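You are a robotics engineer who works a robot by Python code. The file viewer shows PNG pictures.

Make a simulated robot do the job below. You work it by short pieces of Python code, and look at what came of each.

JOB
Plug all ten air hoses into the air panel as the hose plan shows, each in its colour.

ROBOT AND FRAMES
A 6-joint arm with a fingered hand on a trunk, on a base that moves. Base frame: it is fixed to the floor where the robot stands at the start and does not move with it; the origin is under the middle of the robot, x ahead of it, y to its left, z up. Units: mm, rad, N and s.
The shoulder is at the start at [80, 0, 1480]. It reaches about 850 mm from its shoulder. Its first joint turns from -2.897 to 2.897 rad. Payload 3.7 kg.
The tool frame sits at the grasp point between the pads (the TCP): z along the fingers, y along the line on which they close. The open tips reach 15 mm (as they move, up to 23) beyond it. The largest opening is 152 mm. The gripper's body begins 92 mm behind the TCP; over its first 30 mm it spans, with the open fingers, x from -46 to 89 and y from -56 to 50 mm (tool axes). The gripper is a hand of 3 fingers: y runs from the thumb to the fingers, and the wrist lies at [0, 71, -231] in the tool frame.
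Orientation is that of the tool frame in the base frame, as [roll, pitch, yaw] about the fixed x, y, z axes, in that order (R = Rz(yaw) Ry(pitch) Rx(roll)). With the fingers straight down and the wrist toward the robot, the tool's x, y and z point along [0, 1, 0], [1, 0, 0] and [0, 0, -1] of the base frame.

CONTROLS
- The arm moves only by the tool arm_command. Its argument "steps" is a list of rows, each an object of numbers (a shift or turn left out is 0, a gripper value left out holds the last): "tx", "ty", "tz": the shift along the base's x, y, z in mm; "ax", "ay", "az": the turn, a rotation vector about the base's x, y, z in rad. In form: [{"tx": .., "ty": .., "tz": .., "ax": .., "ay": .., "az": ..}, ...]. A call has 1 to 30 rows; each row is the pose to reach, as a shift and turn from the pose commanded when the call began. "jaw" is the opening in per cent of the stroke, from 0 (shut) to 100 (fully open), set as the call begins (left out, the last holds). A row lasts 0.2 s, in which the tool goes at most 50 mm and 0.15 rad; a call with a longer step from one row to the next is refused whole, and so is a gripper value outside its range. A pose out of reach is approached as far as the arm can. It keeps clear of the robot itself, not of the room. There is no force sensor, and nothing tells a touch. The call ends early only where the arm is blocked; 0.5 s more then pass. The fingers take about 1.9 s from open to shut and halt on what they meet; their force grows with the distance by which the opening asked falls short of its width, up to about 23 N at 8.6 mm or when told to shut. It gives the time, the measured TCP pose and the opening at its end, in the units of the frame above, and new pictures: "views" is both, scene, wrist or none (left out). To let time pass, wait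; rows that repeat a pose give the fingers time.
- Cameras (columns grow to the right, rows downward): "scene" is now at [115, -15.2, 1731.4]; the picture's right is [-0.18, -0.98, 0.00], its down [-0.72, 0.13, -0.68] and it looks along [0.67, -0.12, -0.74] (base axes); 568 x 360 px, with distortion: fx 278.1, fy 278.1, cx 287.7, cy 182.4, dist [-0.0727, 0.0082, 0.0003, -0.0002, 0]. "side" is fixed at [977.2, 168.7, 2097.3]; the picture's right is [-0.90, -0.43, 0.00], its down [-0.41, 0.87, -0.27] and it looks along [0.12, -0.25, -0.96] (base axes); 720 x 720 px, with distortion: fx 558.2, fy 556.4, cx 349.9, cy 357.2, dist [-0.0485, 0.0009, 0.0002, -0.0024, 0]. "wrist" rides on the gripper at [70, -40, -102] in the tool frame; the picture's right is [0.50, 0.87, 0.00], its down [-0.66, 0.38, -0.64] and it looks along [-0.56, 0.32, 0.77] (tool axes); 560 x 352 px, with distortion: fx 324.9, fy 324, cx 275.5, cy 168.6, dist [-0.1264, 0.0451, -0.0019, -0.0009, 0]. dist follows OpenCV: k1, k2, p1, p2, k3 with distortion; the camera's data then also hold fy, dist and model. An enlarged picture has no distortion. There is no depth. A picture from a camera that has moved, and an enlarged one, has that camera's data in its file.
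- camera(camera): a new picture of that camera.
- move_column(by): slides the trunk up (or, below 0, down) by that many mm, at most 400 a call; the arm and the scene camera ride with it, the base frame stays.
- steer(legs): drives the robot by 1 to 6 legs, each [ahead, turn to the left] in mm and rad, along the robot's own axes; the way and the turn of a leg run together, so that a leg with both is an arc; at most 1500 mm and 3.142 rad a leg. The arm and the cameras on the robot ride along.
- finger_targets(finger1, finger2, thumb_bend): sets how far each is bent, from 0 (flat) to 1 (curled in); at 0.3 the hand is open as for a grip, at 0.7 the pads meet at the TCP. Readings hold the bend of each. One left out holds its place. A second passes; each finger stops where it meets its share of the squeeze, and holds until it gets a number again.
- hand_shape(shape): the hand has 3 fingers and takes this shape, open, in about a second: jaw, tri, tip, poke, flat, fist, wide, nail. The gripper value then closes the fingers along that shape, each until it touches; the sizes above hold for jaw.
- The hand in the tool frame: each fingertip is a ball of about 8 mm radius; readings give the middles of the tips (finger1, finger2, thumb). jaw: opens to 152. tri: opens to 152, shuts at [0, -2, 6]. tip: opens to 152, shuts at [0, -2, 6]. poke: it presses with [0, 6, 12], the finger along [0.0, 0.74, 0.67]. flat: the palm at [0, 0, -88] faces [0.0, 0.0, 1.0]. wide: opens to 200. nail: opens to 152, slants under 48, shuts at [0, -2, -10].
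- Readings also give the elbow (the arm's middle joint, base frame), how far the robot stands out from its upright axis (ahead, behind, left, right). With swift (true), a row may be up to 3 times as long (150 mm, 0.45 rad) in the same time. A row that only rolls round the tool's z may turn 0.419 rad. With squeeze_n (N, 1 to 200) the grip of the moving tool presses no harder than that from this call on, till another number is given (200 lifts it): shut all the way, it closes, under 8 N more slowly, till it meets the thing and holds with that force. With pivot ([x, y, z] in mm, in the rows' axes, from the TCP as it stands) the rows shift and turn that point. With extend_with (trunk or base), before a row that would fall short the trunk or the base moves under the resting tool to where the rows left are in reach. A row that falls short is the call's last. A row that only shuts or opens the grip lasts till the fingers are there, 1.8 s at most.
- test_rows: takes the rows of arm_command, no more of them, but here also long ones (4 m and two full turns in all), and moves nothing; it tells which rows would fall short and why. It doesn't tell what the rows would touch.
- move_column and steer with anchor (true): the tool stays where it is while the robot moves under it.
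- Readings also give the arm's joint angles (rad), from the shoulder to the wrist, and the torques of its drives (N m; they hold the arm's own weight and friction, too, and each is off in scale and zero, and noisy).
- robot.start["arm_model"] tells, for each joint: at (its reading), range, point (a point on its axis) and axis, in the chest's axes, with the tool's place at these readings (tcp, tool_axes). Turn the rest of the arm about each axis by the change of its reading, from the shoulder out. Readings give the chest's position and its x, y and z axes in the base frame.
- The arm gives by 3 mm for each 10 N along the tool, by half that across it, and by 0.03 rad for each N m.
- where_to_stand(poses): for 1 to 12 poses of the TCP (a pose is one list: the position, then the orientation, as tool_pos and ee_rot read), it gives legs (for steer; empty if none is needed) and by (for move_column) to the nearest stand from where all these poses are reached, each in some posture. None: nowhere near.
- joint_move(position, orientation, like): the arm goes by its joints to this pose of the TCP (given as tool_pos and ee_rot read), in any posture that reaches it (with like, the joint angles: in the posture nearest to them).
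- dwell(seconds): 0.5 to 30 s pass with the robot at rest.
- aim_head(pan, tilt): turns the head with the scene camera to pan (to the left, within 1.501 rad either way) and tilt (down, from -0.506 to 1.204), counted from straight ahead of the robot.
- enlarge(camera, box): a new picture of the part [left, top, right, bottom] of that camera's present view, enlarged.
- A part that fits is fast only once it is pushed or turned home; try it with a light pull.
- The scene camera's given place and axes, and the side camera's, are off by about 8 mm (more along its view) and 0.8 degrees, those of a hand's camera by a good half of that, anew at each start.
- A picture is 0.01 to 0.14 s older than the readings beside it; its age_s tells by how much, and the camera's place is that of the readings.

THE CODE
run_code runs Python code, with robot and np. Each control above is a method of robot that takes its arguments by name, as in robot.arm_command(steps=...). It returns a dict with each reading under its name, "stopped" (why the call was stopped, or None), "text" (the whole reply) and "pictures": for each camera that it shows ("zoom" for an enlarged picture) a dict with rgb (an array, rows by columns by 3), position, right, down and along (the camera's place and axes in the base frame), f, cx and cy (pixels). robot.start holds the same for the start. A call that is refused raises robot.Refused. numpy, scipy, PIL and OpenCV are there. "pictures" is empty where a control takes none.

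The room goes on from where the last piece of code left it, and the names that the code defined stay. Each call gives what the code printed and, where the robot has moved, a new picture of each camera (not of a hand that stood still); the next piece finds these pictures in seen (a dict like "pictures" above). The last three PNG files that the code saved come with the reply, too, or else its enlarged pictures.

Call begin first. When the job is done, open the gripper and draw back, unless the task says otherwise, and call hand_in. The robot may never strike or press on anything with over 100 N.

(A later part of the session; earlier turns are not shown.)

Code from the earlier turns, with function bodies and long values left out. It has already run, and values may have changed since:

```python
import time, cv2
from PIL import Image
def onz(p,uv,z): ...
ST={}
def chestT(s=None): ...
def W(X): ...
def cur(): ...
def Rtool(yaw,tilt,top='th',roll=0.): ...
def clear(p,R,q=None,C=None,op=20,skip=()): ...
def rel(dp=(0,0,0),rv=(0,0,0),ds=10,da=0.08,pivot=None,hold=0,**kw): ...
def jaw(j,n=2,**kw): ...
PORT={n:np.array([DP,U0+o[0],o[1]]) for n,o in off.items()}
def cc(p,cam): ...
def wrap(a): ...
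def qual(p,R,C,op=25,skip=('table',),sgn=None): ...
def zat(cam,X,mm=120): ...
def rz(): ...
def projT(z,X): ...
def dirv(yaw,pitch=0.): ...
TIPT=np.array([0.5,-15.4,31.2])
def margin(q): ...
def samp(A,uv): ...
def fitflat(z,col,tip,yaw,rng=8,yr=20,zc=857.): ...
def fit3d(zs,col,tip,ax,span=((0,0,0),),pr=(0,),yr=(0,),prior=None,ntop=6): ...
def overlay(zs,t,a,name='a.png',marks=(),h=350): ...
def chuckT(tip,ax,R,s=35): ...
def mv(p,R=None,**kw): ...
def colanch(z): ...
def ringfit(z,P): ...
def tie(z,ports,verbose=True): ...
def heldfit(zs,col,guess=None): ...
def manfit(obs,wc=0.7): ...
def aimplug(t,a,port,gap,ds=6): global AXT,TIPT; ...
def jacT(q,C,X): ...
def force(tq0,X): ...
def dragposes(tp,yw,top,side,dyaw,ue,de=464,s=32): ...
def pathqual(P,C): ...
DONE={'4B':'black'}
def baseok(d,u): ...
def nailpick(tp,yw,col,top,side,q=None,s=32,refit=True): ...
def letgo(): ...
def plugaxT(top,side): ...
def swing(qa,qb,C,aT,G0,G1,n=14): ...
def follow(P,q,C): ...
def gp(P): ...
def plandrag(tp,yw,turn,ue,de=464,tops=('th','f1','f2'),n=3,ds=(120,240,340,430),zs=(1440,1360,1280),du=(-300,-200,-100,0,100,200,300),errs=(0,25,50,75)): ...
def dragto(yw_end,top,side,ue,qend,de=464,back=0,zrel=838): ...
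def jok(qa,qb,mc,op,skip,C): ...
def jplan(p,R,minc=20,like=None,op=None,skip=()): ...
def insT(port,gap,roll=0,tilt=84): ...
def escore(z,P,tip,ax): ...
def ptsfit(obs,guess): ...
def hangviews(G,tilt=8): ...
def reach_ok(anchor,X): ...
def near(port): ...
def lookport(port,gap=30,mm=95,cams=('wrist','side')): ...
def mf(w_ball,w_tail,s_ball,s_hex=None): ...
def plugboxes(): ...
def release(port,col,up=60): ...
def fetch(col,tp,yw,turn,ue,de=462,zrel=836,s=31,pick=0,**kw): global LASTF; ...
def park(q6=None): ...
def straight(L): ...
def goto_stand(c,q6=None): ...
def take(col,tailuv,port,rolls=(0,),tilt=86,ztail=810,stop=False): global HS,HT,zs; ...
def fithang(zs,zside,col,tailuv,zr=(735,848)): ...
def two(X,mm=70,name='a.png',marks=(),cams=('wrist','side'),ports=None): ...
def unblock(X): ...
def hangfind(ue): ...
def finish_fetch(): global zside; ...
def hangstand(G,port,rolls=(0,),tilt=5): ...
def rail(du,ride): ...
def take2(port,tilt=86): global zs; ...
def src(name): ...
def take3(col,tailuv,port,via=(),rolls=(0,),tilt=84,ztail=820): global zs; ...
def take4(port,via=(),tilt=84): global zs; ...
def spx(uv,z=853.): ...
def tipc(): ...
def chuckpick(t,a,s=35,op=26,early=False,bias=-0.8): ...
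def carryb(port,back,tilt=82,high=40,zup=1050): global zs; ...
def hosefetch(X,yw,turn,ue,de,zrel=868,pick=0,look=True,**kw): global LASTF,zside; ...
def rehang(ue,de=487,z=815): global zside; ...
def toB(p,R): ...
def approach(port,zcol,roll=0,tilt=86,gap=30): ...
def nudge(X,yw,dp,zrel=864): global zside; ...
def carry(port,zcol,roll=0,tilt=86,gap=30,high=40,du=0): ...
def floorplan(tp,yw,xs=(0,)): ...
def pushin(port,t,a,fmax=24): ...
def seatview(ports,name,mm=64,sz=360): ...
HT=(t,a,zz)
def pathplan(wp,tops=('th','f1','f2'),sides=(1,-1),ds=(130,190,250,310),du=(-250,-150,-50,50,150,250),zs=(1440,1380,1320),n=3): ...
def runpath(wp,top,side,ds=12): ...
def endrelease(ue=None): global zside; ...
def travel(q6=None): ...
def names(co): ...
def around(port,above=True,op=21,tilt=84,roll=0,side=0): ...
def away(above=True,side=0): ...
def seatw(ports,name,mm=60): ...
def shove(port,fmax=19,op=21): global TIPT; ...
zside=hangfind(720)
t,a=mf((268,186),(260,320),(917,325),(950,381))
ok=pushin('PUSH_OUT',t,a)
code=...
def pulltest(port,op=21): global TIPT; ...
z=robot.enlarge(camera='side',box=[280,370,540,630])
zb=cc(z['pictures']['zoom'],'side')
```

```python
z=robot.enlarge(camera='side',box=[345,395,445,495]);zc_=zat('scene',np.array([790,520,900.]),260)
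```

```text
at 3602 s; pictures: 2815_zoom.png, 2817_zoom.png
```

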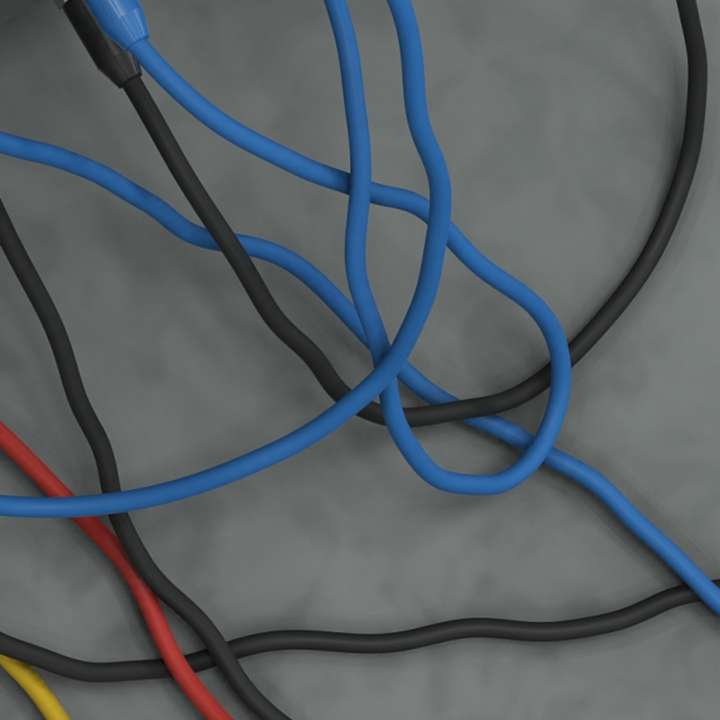

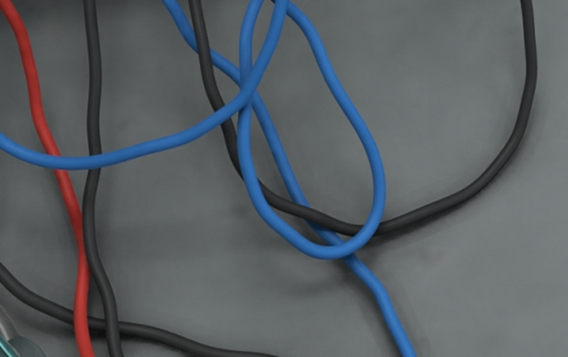

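```python
code='''
def softfetch(X,yw,turn,ue,de,zrel=874,pick=0,sq=3,**kw):
    global zside
    X=np.array([X[0],X[1],857.]);tp=X+dirv(yw)*32
    pl=plandrag(tp,yw,turn,ue,de=de,**kw)
    _,m,top,side,dy,c,back,qs_,qe=pl[pick]
    goto_stand(c,float(np.clip(qs_[6],-2.2,2.2)))
    nailpick(tp,yw,'black',top,side,qs_,s=32,refit=False)
    r=np.mean([x[0] for x in rz()])
    if not 9.0<r<12.5:print('pinch doubtful',r);return False
    jaw(0,n=2,squeeze_n=sq)
    dragto(yw+dy,top,side,ue,qe,de=de,back=back,zrel=zrel);endrelease(ue)
    return True
'''
open('lib39.py','w').write(code);exec(code)
A=W(onz(zb,(522,372),853));B_=W(onz(zb,(540,394),853))-W(onz(zb,(505,358),853));yw=np.degrees(np.arctan2(B_[1],B_[0]));print(A,yw,np.linalg.norm(A-W(onz(zb,(580,440),853))))
z=zat('side',A,120);im=z['rgb'].copy();pq=projT(z,A[None])[0];cv2.circle(im,(int(pq[0]),int(pq[1])),5,(255,0,255),-1);Image.fromarray(im).resize((360,360)).save('b.png')
softfetch(A,yw,float(np.degrees(wrap(np.radians(180-yw)))),553,553,ds=(120,150),errs=(0,10))
```

```text
[614.959 455.058 853.   ] -166.82321149028795 66.35692744605986
(0.3, 'th', 1, -13, (120, 700, 0, 1440), 0)
(0.3, 'th', 1, -13, (120, 800, 0, 1360), 0)
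(0.3, 'th', 1, -13, (150, 700, 0, 1440), 0)
base [ 124.  700. 1443.] -2.2
tips [859.1 859.4 859.4] [[10.6, -8.2], [11.7, -8.9], [10.5, -9.0]]
at edge [[10.6, -8.2], [11.1, -8.7], [12.2, -8.6]]
at 3653 s; pictures: scene, wrist, side, b.png, a.png, c.png
```

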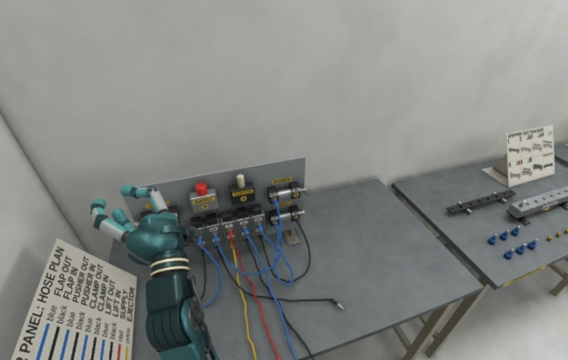

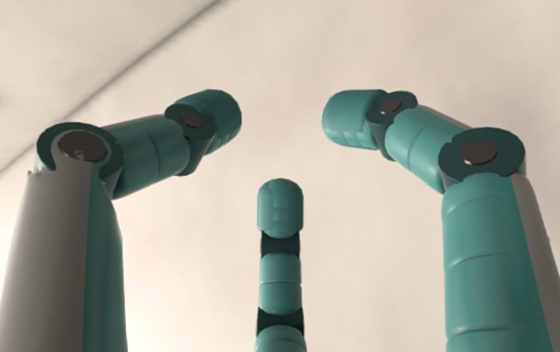

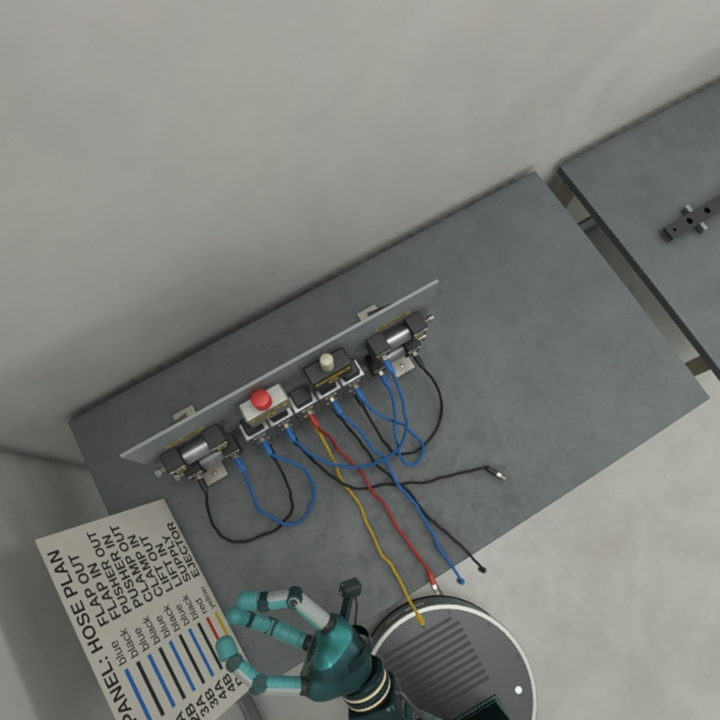

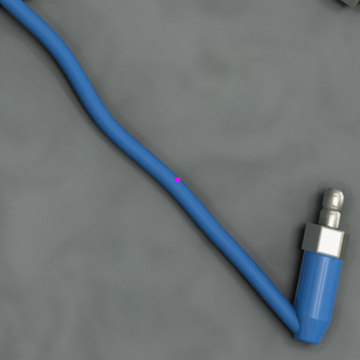

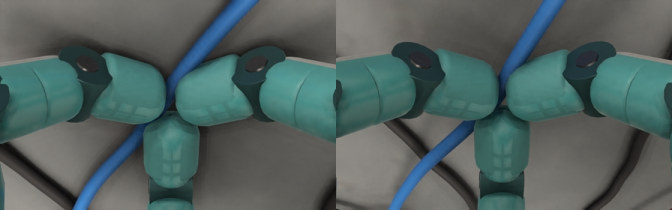

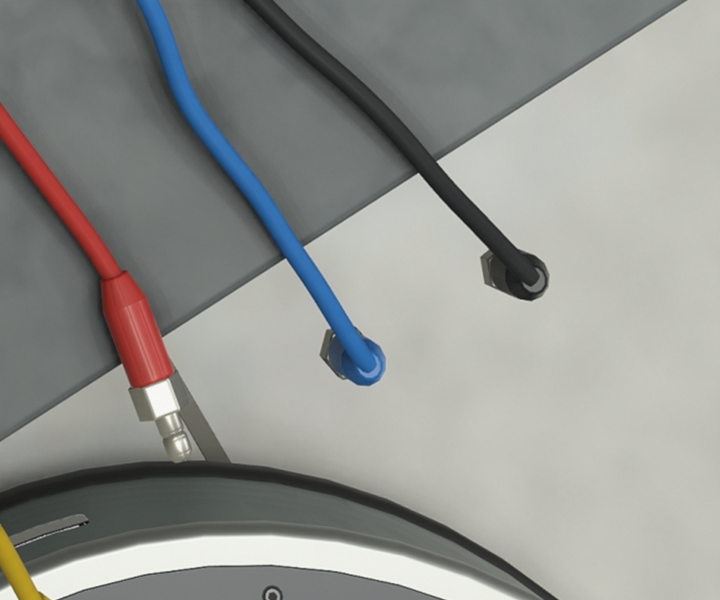

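```python
APPOFF=np.zeros(3);PULL=0
take3('blue',(367,366),'CLAMP_OUT',tilt=84,ztail=835)
```

```text
(0.36, 0.45, (125, 700, -2, 1440), 1360, 0, 0)
hang tip [490.5 554.7 789.3] dir [113.6 -87.6] [0.58 0.6  0.36]
check the fit
tilt 1 misalign 0
 grip [[10.4, 5.1], [11.4, 5.4], [12.2, 5.1]] [-0.6 -0.8] 11.4
[[10.4, 5.1], [11.4, 5.4], [12.2, 5.1]] 9.4
[[10.4, 5.1], [11.4, 5.4], [12.2, 5.1]] [-0.187  0.51   0.     1.531  0.552 -1.007  0.682]
wrist [('CLAMP_OUT', np.float64(1.0))] [-0.7 -1.1 -0.7]
side [('CLAMP_OUT', np.float64(0.88))] [0.1 0.4 0.1]
at 3688 s; pictures: scene, wrist, side, c.png, b.png, a.png
```

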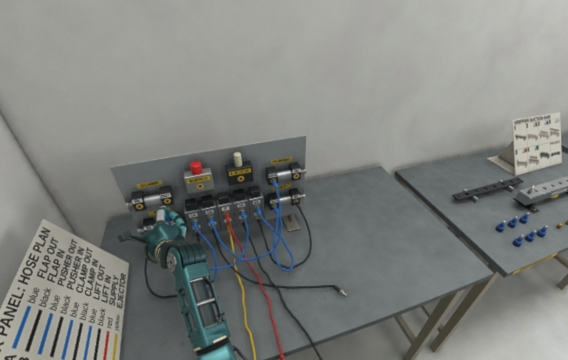

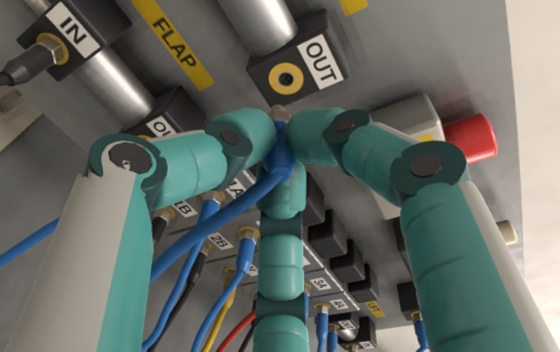

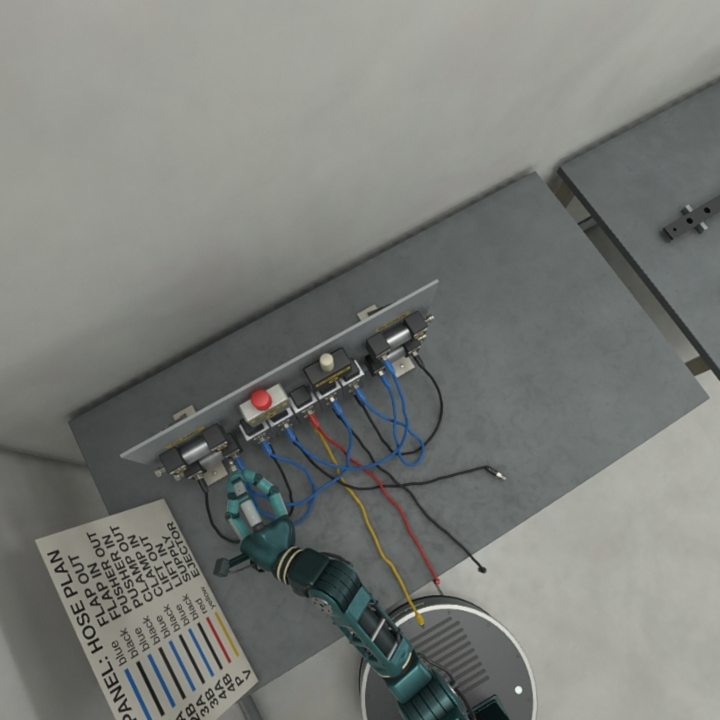

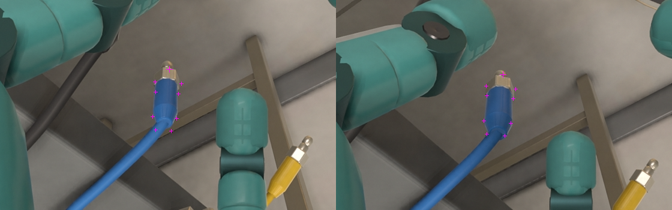

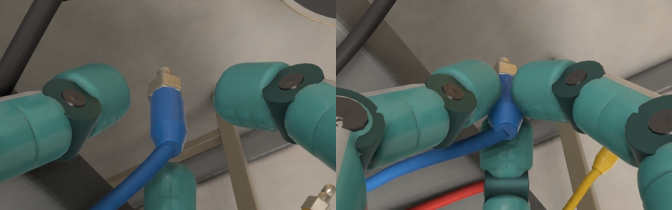

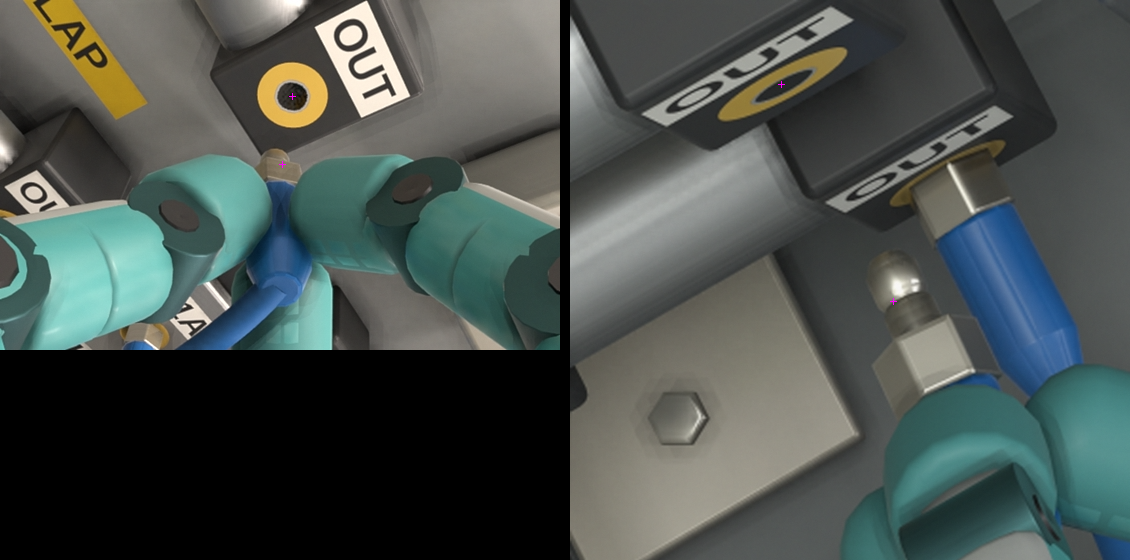

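```python
t,a=mf((275,162),(280,289),(894,279),(922,338)); ok=pushin('CLAMP_OUT',t,a)
print(ok,rz())
if ok:
    release('CLAMP_OUT','blue'); Image.open('c.png').save('a.png'); park(-1.5); zside=hangfind(550)
    z=robot.enlarge(camera='side',box=[270,390,530,650]);zb=cc(z['pictures']['zoom'],'side');Image.fromarray(zb['rgb']).save('b.png')
```

```text
tip [ 916.6  822.8 1101.9] dir [-0.4 -7.5] s 38.9 off [0.2 0.4 1.2] rel tool 1.6 res [ 0.   0.2 -0.4 -0.4  0.1 -0.1  0.1  0.4]
push [(-2.3, -2), (1.5, 1), (1.4, 7), (4.0, 6), (6.9, 3), (7.6, 15), (8.5, 18), (10.1, 16), (9.8, 22), (13.7, 22)] lat [ 0.8 -0.6] [2.6 0.2]
pull [(14.2, 2), (13.8, -6), (12.8, -7)]
again [(13.2, -1), (13.4, 11), (13.9, 16), (13.5, 23), (12.5, 10)]
True [[10.8, 4.4], [11.4, 5.4], [12.2, 5.1]]
at 3713 s; pictures: scene, wrist, side, a.png, c.png, b.png
```

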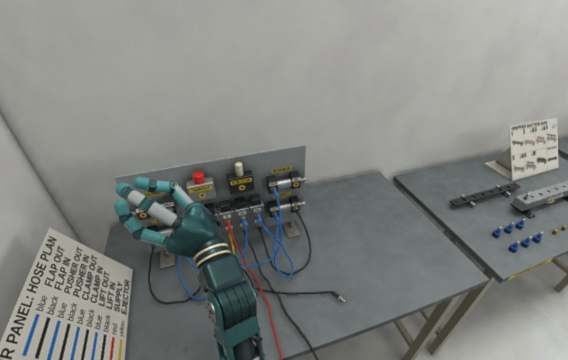

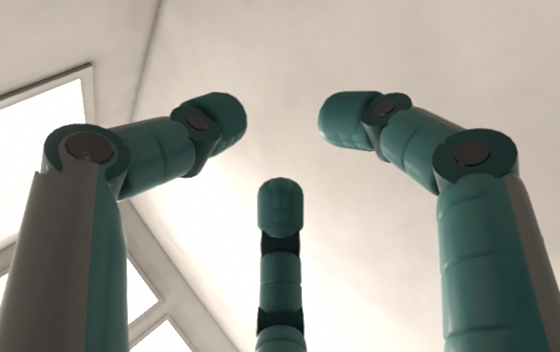

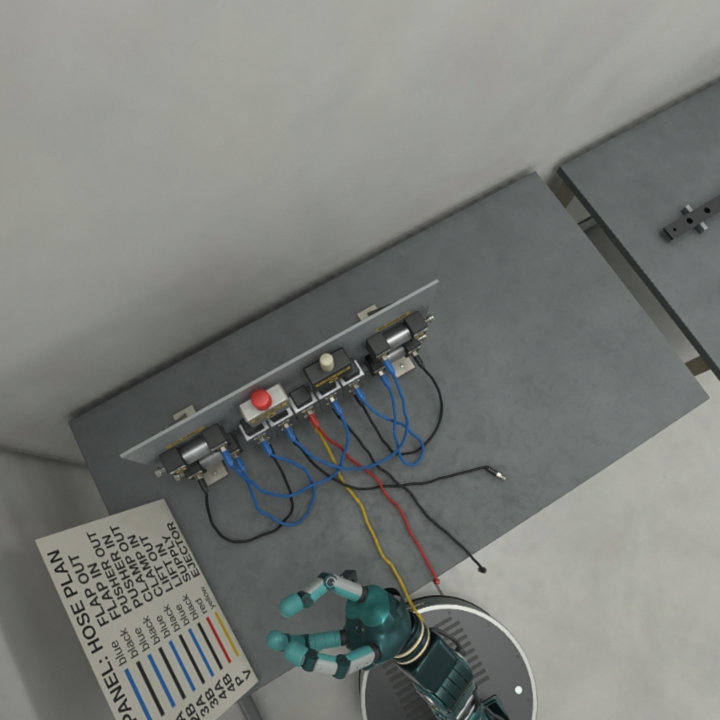

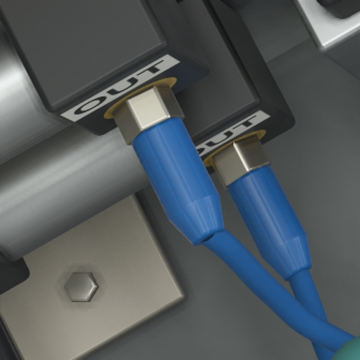

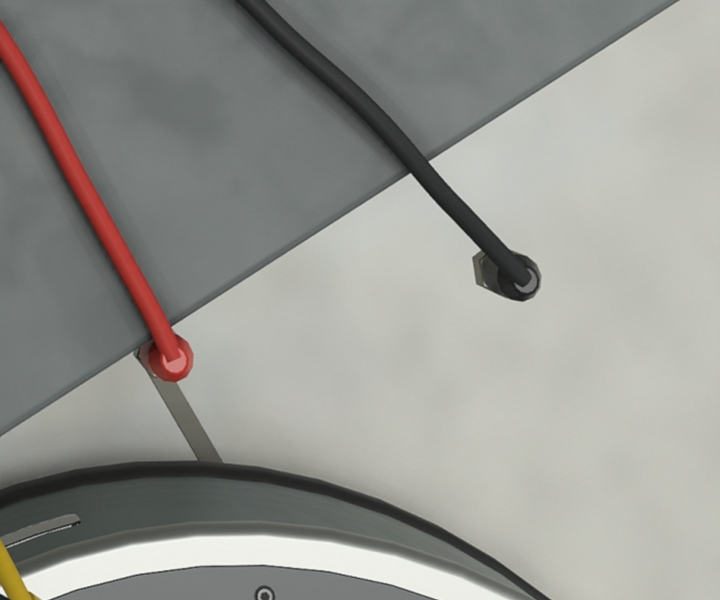

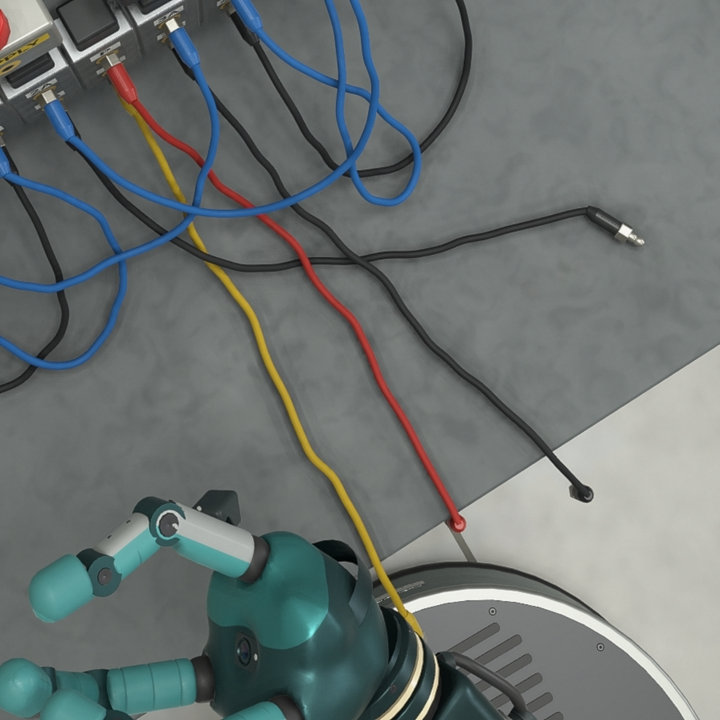

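```python
s=open('lib31.py').read().replace("p,R=cur();go(p+dp","jaw(0,n=2,squeeze_n=3);p,R=cur();go(p+dp")
open('lib40.py','w').write(s);exec(s)
A=W(onz(zside,(95,207),853));B_=W(onz(zside,(120,258),853))-W(onz(zside,(72,157),853));yw=np.degrees(np.arctan2(B_[1],B_[0]));print(A,yw)
nudge(A,yw,(-40,-8));zside=hangfind(600)
```

```text
[566.931 596.721 853.   ] 174.7587655707358
(np.float64(0.13519967489902918), 'f1', 1, array([ 0.357,  0.076,  0.   ,  1.705,  0.514, -1.302,  2.297]))
tips [858.8 858.5 858.7] [[11.5, -8.9], [11.9, -8.7], [11.2, -10.2]]
[[11.5, -8.9], [10.6, -9.1], [11.3, -7.7]]
at 3758 s; pictures: scene, wrist, side, a.png, c.png
```

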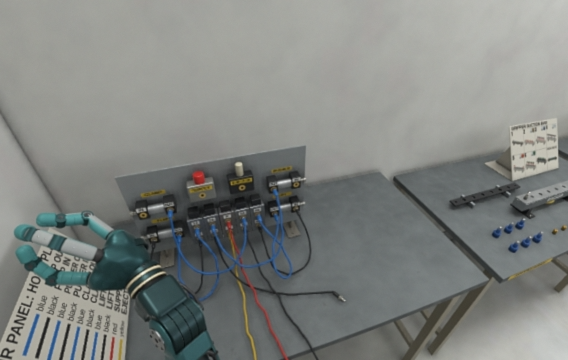

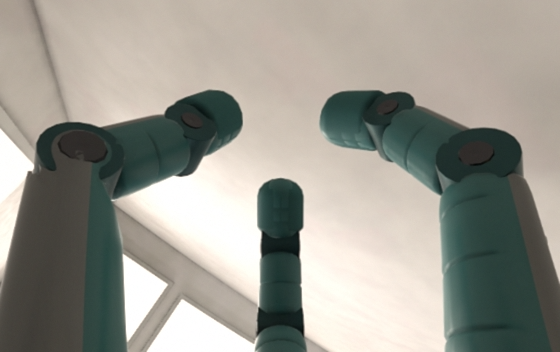

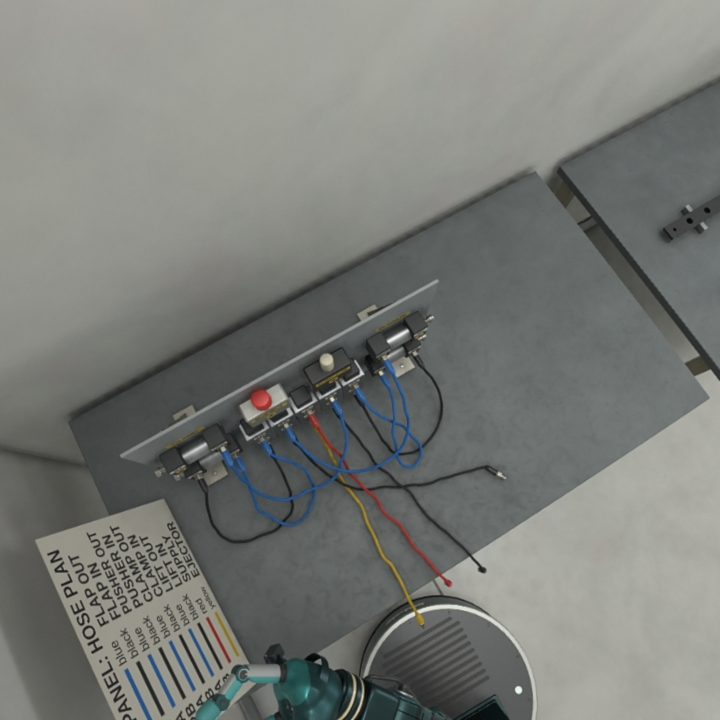

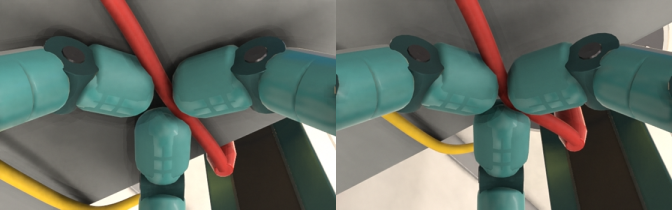

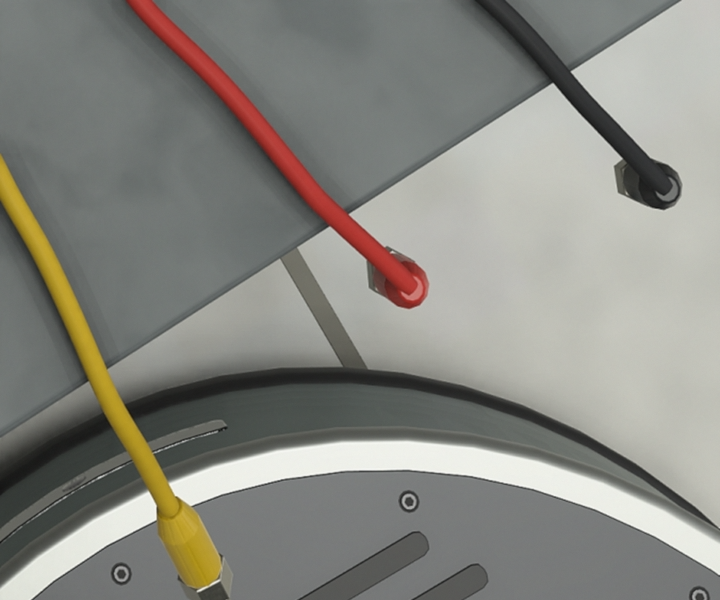

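```python
take('red',(411,288),'SUP',tilt=84,ztail=845,stop=True)
t,a=HT[:2]
for op in (18,21):
    for tl in (-4,-8,-12,-16,-20):
        R=Rtool(180,tl,'f1');p,_=chuckT(t,a,R,35);p=p+R[:,1]*2.0
        print(op,tl,clear(p,R,op=op*1.52),round(float(min(qual(p+dp,R,chestT())[0] for dp in ([0,0,0],[-22,0,25],[0,0,45]))),2))
```

```text
(0.35, 0.45, (125, 700, -2, 1440), 1360, 0, 0)
hang tip [503.2 578.4 789.9] dir [-51.3 -88.5] [0.64 0.65 0.37]
check the fit
18 -4 (3.8, 'table', 13) 0.45
18 -8 (5.8, 'table', 13) 0.45
18 -12 (7.8, 'table', 13) 0.31
18 -16 (9.3, 'table', 12) 0.18
18 -20 (10.6, 'table', 12) 0.07
21 -4 (3.1, 'table', 13) 0.45
21 -8 (5.1, 'table', 13) 0.45
21 -12 (7.1, 'table', 12) 0.31
21 -16 (8.4, 'table', 12) 0.18
21 -20 (9.6, 'table', 10) 0.07
at 3767 s; pictures: scene, wrist, side, c.png
```

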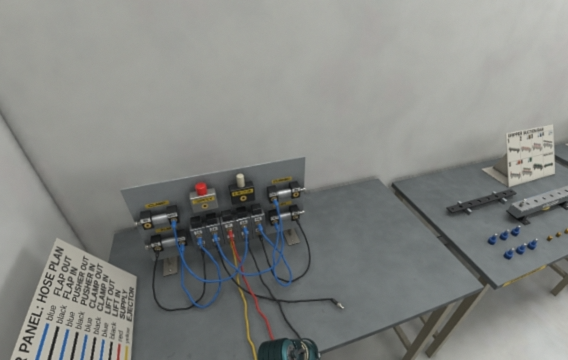

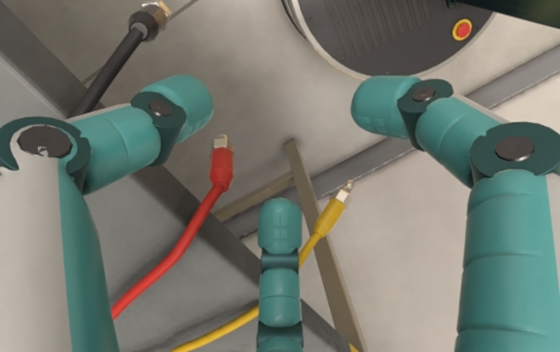

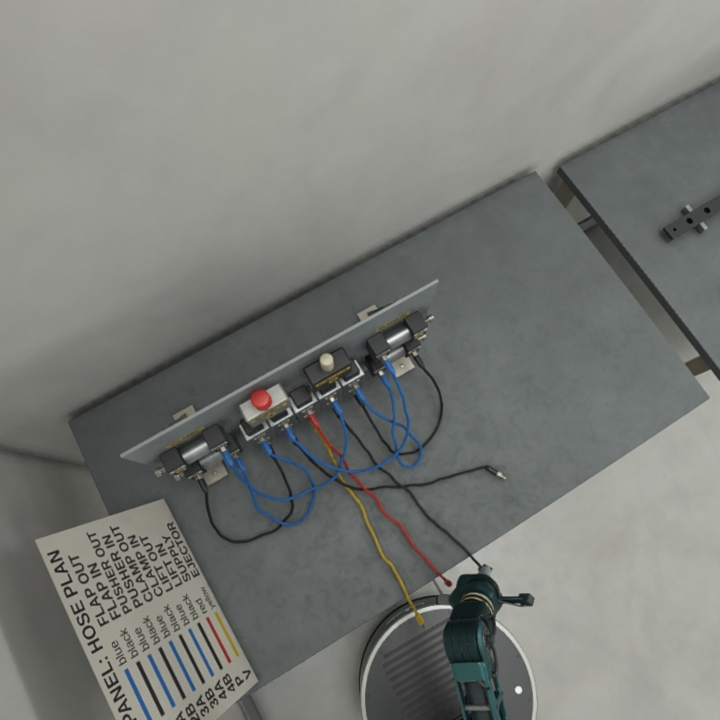

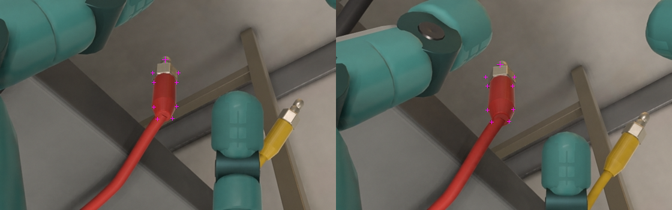

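```python
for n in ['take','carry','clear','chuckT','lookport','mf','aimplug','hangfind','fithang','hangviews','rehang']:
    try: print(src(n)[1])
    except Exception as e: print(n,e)
print(HS[2:],HT)
print(cur(),ST['opening'])
```

```text
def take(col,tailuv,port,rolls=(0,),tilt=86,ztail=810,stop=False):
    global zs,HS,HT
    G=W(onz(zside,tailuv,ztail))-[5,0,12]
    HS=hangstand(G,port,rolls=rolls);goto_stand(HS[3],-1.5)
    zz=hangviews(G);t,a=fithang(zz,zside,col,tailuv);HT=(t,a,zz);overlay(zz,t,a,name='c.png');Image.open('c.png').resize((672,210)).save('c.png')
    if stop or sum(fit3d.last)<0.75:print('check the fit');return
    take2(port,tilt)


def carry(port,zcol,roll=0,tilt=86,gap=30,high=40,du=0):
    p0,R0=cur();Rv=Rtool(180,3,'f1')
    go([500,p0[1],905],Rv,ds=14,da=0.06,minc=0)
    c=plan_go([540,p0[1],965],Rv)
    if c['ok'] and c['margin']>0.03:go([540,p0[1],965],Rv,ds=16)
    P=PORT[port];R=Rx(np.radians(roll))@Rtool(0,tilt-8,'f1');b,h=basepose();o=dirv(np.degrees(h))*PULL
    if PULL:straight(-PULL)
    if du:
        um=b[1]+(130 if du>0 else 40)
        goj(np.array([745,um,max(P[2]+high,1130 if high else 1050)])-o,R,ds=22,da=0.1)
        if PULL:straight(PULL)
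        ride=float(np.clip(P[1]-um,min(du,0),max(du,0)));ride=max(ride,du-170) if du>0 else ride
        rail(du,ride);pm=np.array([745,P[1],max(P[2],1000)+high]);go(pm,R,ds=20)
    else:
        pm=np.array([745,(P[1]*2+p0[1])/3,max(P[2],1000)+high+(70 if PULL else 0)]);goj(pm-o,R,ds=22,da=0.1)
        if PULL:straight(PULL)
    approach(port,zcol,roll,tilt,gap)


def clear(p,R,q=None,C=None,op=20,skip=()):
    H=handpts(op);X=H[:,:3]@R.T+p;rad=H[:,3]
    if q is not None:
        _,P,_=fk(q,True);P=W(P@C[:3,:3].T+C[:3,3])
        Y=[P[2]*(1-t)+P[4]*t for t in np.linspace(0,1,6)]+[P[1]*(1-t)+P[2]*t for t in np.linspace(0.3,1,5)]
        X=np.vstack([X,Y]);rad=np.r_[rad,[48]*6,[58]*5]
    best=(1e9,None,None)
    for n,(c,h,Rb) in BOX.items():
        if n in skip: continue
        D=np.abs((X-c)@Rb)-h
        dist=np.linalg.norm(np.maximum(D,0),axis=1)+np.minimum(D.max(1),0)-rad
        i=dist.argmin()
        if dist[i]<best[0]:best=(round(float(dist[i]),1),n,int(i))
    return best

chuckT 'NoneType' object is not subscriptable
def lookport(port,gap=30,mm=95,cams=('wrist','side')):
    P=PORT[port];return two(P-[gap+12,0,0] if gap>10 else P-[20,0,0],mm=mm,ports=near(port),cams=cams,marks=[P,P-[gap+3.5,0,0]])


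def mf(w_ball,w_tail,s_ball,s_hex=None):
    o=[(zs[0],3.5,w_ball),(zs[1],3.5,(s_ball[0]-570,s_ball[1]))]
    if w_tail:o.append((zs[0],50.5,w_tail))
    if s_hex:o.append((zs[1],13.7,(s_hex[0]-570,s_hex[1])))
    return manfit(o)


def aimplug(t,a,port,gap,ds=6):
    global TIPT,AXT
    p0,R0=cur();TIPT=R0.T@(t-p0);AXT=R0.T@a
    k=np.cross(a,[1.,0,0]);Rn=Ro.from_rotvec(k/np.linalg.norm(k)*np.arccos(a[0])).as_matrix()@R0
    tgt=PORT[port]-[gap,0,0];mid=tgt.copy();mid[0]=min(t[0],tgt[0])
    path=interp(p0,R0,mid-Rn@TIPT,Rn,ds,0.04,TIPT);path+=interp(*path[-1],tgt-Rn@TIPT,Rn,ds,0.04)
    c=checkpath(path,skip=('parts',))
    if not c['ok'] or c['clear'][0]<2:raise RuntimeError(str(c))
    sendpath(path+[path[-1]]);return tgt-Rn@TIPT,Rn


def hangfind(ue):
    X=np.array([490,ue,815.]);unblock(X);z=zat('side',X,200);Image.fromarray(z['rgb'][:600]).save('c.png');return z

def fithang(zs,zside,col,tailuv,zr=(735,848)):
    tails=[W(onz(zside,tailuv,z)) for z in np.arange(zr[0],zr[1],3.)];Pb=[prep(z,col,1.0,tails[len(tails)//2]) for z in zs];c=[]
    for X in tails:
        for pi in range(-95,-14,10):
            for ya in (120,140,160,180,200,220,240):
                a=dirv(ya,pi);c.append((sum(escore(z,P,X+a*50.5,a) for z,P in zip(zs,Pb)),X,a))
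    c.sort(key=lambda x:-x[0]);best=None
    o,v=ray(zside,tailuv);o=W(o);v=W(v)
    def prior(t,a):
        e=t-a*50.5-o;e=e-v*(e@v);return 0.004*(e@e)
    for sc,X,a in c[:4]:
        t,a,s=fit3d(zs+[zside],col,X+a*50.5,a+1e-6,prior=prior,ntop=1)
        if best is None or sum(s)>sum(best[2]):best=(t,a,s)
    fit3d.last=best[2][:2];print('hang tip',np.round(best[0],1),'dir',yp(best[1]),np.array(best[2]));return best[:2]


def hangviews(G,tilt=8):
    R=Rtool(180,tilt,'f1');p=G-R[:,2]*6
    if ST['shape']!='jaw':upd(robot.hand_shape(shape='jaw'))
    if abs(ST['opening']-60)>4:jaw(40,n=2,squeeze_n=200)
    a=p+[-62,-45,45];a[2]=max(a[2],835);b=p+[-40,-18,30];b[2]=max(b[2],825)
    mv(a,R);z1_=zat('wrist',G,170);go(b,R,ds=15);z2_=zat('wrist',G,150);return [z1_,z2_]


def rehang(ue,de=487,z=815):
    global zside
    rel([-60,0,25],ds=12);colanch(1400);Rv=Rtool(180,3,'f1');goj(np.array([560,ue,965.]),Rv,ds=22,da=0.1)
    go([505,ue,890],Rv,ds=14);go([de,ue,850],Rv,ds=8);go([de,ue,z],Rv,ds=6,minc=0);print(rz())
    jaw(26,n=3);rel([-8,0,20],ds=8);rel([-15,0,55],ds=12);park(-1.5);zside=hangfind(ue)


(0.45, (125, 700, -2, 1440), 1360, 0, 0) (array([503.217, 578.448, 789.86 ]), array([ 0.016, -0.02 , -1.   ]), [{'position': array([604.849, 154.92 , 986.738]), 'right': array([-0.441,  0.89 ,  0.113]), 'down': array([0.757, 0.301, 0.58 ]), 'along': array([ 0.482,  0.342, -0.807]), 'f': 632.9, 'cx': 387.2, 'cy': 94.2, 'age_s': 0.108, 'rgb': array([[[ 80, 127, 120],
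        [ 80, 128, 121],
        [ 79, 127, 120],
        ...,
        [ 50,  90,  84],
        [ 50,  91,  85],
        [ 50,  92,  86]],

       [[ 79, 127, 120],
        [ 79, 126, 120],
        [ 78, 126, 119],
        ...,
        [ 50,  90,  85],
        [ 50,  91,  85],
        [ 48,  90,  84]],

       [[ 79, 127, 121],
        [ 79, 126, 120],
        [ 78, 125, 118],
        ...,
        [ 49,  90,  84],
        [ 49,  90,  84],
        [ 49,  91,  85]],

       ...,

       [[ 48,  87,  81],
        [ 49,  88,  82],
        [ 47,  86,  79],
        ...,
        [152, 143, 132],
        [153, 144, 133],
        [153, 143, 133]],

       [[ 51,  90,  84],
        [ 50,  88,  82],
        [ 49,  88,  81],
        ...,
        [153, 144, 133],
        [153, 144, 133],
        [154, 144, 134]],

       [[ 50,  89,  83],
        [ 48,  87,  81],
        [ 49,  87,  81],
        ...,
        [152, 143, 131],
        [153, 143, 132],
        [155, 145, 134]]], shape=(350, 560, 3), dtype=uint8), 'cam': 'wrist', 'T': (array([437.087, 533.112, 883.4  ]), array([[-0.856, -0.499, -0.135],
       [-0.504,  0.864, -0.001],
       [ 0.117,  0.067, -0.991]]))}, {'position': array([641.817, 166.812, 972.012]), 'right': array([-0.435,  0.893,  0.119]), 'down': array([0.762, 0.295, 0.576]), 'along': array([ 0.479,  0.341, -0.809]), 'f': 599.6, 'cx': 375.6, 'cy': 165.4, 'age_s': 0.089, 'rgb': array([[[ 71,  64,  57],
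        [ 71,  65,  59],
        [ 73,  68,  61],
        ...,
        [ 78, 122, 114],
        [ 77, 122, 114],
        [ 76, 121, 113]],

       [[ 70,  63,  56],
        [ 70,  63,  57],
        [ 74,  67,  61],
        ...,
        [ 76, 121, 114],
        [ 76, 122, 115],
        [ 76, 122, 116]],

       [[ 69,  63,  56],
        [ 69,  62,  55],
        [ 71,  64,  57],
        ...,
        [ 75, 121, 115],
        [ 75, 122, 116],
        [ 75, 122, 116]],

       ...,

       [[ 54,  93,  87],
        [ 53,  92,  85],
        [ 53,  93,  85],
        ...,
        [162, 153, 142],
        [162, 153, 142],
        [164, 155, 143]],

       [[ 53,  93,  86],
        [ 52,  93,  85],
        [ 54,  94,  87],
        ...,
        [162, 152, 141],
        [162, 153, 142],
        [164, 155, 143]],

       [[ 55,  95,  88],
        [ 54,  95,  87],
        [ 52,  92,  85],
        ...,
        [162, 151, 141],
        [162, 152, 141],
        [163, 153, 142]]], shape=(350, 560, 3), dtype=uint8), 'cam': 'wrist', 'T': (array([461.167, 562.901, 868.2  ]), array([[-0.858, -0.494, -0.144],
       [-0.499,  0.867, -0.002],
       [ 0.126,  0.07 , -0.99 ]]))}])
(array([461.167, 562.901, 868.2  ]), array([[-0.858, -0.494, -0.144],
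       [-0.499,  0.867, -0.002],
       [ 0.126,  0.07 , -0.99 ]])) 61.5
at 3767 s; pictures: none, as the robot has not moved
```

```python
import subprocess,glob
print(subprocess.run("grep -n -A6 'def chuckT' lib*.py | tail -20; grep -n -A14 'def handpts' lib*.py | tail -30; grep -n -A16 'def approach' lib*.py | tail -20",shell=True,capture_output=True,text=True).stdout)
t,a=HT[:2]
for tilt in (0,-3,-6,-9,-12):
  for s in (35,31):
    R=Rtool(180,tilt,'f1');p,_=chuckT(t,a,R,s);p=p+R[:,1]*2
    print(tilt,s,np.round(p,1),[clear(p,R,op=o) for o in (38,32,21)],round(min(qual(p+dp,R,chestT())[0] for dp in ([0,0,0],[-22,0,25],[0,0,45])),3))
Image.fromarray(HT[2][1]['rgb']).save('a.png')
```

```text
lib1.py:15:def handpts(op=20):
lib1.py-16-    r=op/2+8;P=[]
lib1.py-17-    for az in FAZ.values():
lib1.py-18-        e=np.array([np.cos(az),np.sin(az),0]);k=np.array([0,0,1.])
lib1.py-19-        ch=[(r,6),(r+13*(1-op/170),-8-op*0.035),(46+(r-16)*0.33,-39),(40,-88)]
lib1.py-20-        for i in range(3):
lib1.py-21-            for t in (0,.33,.66):
lib1.py-22-                a=np.array(ch[i])*(1-t)+np.array(ch[i+1])*t
lib1.py-23-                P.append([*(e*a[0]+k*a[1]),8 if i==0 and t==0 else 9.5])
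lib1.py-24-    P+=[[0,0,-112,48],[0,15,-150,38],[0,45,-195,40],[0,71,-231,45],[76,-44,-106,20],[50,-29,-112,12]]
lib1.py-25-    return np.array(P)
lib1.py-26-BOX={}   # name:(centre,half,R)
lib1.py-27-def setbox(n,lo,hi): lo=np.array(lo,float);hi=np.array(hi,float);BOX[n]=((lo+hi)/2,(hi-lo)/2,np.eye(3))
lib1.py-28-def clear(p,R,q=None,C=None,op=20,skip=()):
lib1.py-29-    H=handpts(op);X=H[:,:3]@R.T+p;rad=H[:,3]
lib23.py:43:def approach(port,zcol,roll=0,tilt=86,gap=30):
lib23.py-44-    if abs(zcol-basepose()[0][2])>15:colanch(zcol)
lib23.py-45-    p,R=insT(port,gap,roll,tilt);go(p-[40,0,0],R,ds=15,da=0.08);go(p,R,ds=12);print(rz(),np.array(ST['joint angles']))
lib23.py-46-def take2(port,tilt=86):
lib23.py-47-    global zs
lib23.py-48-    if not chuckpick(*HT[:2]):print('MISSED');return
lib23.py-49-    carry(port,HS[4],roll=HS[5],tilt=tilt,du=HS[6]);zs=lookport(port)
--
lib30.py:3:def approach(port,zcol,roll=0,tilt=86,gap=30):
lib30.py-4-    if abs(zcol-basepose()[0][2])>15:colanch(zcol)
lib30.py-5-    p,R=insT(port,gap,roll,tilt);o=np.array(APPOFF,float)
lib30.py-6-    if np.abs(o).max()>1:
lib30.py-7-        go(p+o-[90,0,0],R,ds=15,da=0.08);go(p+o-[6,0,0],R,ds=12);go(p,R,ds=7)
lib30.py-8-    else:
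lib30.py-9-        go(p-[40,0,0],R,ds=15,da=0.08);go(p,R,ds=12)
lib30.py-10-    print(rz(),np.array(ST['joint angles']))

0 35 [501.6 580.9 830.8] [(0.2, 'table', 13), (1.3, 'table', 13), (3.1, 'table', 13)] 0.45
0 31 [501.7 580.8 826.8] [(0.0, 'table', 14), (0.6, 'table', 14), (1.7, 'table', 14)] 0.45
-3 35 [501.3 580.9 830.8] [(1.6, 'table', 13), (2.6, 'table', 13), (4.4, 'table', 13)] 0.45
-3 31 [501.4 580.8 826.8] [(1.5, 'table', 13), (2.5, 'table', 13), (3.8, 'table', 14)] 0.45
-6 35 [501.  580.9 830.7] [(3.1, 'table', 13), (4.1, 'table', 13), (5.8, 'table', 13)] 0.45
-6 31 [501.1 580.8 826.7] [(2.9, 'table', 13), (3.9, 'table', 13), (5.7, 'table', 13)] 0.45
-9 35 [500.7 580.9 830.6] [(4.7, 'table', 13), (5.6, 'table', 13), (7.3, 'table', 13)] 0.413
-9 31 [500.8 580.8 826.6] [(4.3, 'table', 13), (5.3, 'table', 13), (7.1, 'table', 13)] 0.418
-12 35 [500.4 580.9 830.5] [(5.9, 'table', 12), (7.1, 'table', 12), (8.8, 'table', 13)] 0.31
-12 31 [500.5 580.8 826.5] [(5.8, 'table', 12), (6.8, 'table', 13), (8.6, 'table', 13)] 0.315
at 3767 s; pictures: a.png
```

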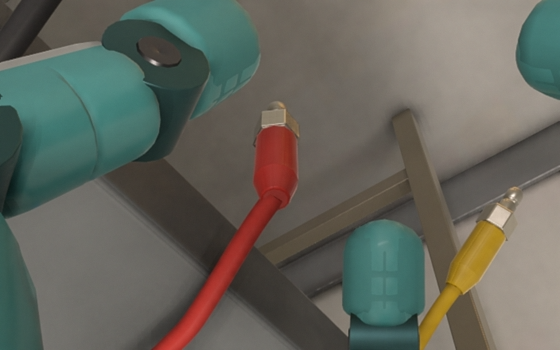

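```python
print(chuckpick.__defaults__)
code=src('chuckpick')[1].replace("def chuckpick(t,a,s=35,op=26,early=False,bias=-0.4):","def chuckpick(t,a,s=35,op=23,early=True,bias=-2.0):").replace("np.arange(want,-9,-3.)","np.arange(want,-12,-2.)").replace("clear(p,R,op=38)[0]>=5","clear(p,R,op=35)[0]>=4")
open('lib41.py','w').write(code);exec(code)
APPOFF=np.zeros(3);PULL=0
take4('SUP',(),84)
```

```text
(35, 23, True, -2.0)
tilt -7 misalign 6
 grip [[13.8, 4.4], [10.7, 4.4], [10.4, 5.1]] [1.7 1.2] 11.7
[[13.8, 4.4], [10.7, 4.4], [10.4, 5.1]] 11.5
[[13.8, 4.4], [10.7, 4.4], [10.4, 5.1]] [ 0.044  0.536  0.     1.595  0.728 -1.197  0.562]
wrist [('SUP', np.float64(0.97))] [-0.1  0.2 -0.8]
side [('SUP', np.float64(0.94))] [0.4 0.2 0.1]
at 3793 s; pictures: scene, wrist, side, b.png, a.png
```

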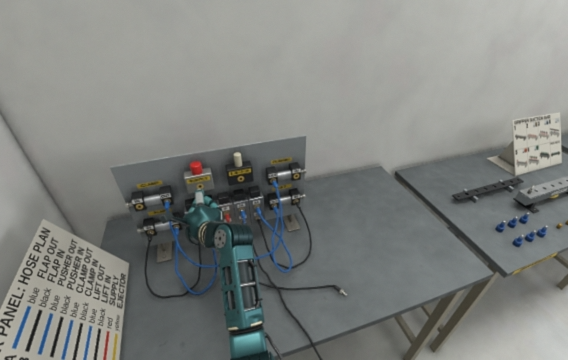

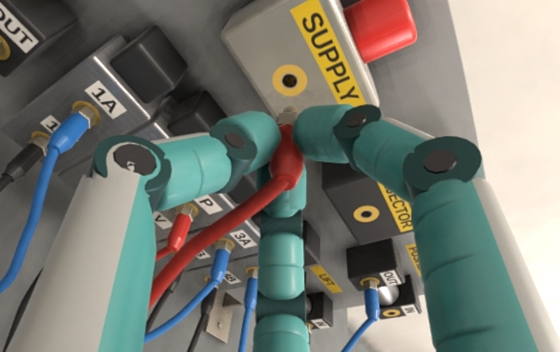

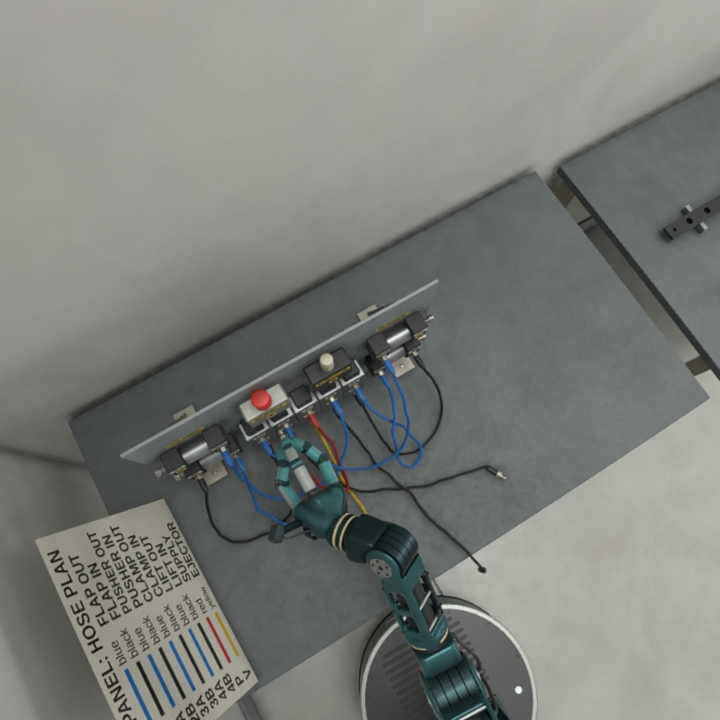

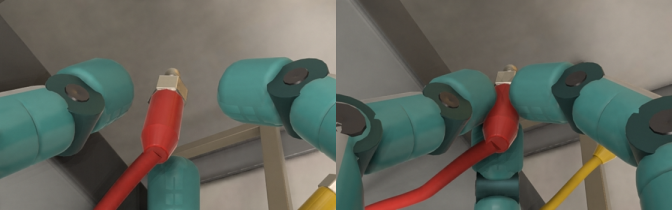

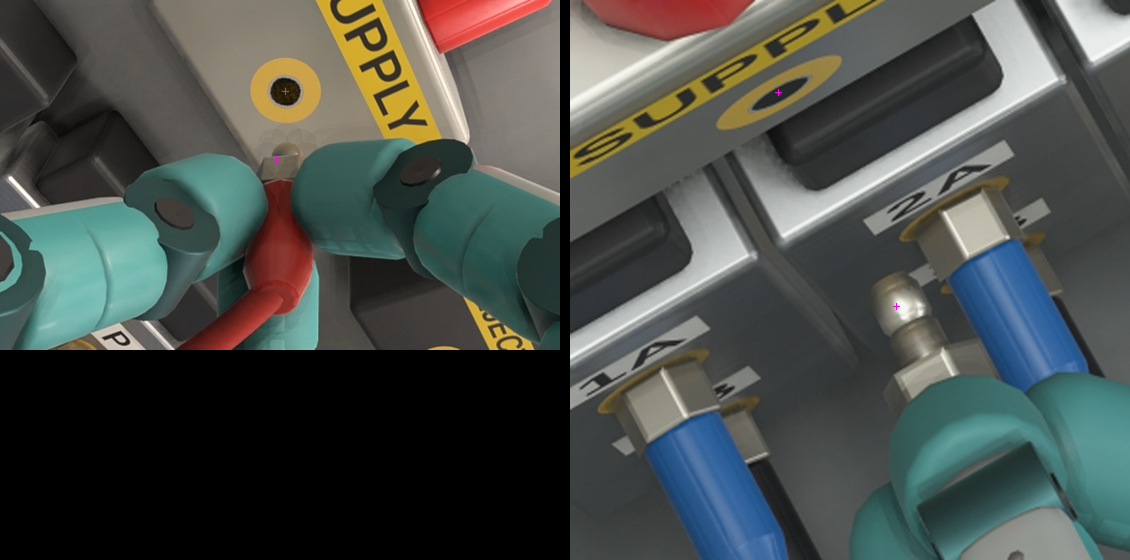

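```python
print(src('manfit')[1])
t,a=mf((286,155),(279,297),(898,303),(925,358))
```

```text
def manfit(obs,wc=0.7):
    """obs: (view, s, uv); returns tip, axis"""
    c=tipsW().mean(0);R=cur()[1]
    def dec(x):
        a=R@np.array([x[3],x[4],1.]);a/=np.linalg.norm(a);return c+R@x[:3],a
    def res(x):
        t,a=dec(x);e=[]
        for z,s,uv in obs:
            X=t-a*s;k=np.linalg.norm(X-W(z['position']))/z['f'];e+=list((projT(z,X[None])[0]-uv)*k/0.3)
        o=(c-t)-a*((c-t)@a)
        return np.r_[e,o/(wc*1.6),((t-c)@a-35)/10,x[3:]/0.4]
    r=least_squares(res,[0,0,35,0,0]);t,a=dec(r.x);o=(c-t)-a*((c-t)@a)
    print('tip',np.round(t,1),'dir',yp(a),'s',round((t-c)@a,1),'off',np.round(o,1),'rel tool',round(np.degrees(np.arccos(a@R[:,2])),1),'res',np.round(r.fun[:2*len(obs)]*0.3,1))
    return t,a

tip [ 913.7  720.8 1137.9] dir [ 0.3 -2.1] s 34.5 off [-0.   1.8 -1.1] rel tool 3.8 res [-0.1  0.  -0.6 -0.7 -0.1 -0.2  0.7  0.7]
at 3793 s; pictures: none, as the robot has not moved
```

```python
ok=pushin('SUP',t,a);print(ok,rz())
if ok: release('SUP','red');park(0)
else: zs=lookport('SUP',gap=5)
```

```text
push [(-1.8, -8), (1.6, -4), (2.8, -5), (3.5, -4), (6.3, 4), (8.3, 6), (8.7, 9), (9.0, 12), (10.5, 9), (14.7, 9), (14.9, 13), (15.1, 19), (15.3, 22)] lat [-1.3 -0.5] [0.  0.8]
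pull [(15.3, 7), (14.9, 1), (14.7, -4), (14.4, -10)]
again [(14.8, 4), (14.1, 10), (14.2, 13), (14.6, 19), (15.6, 22), (15.1, 8)]
True [[13.8, 4.4], [10.5, 4.7], [10.2, 3.0]]
at 3817 s; pictures: scene, wrist, side, c.png
```

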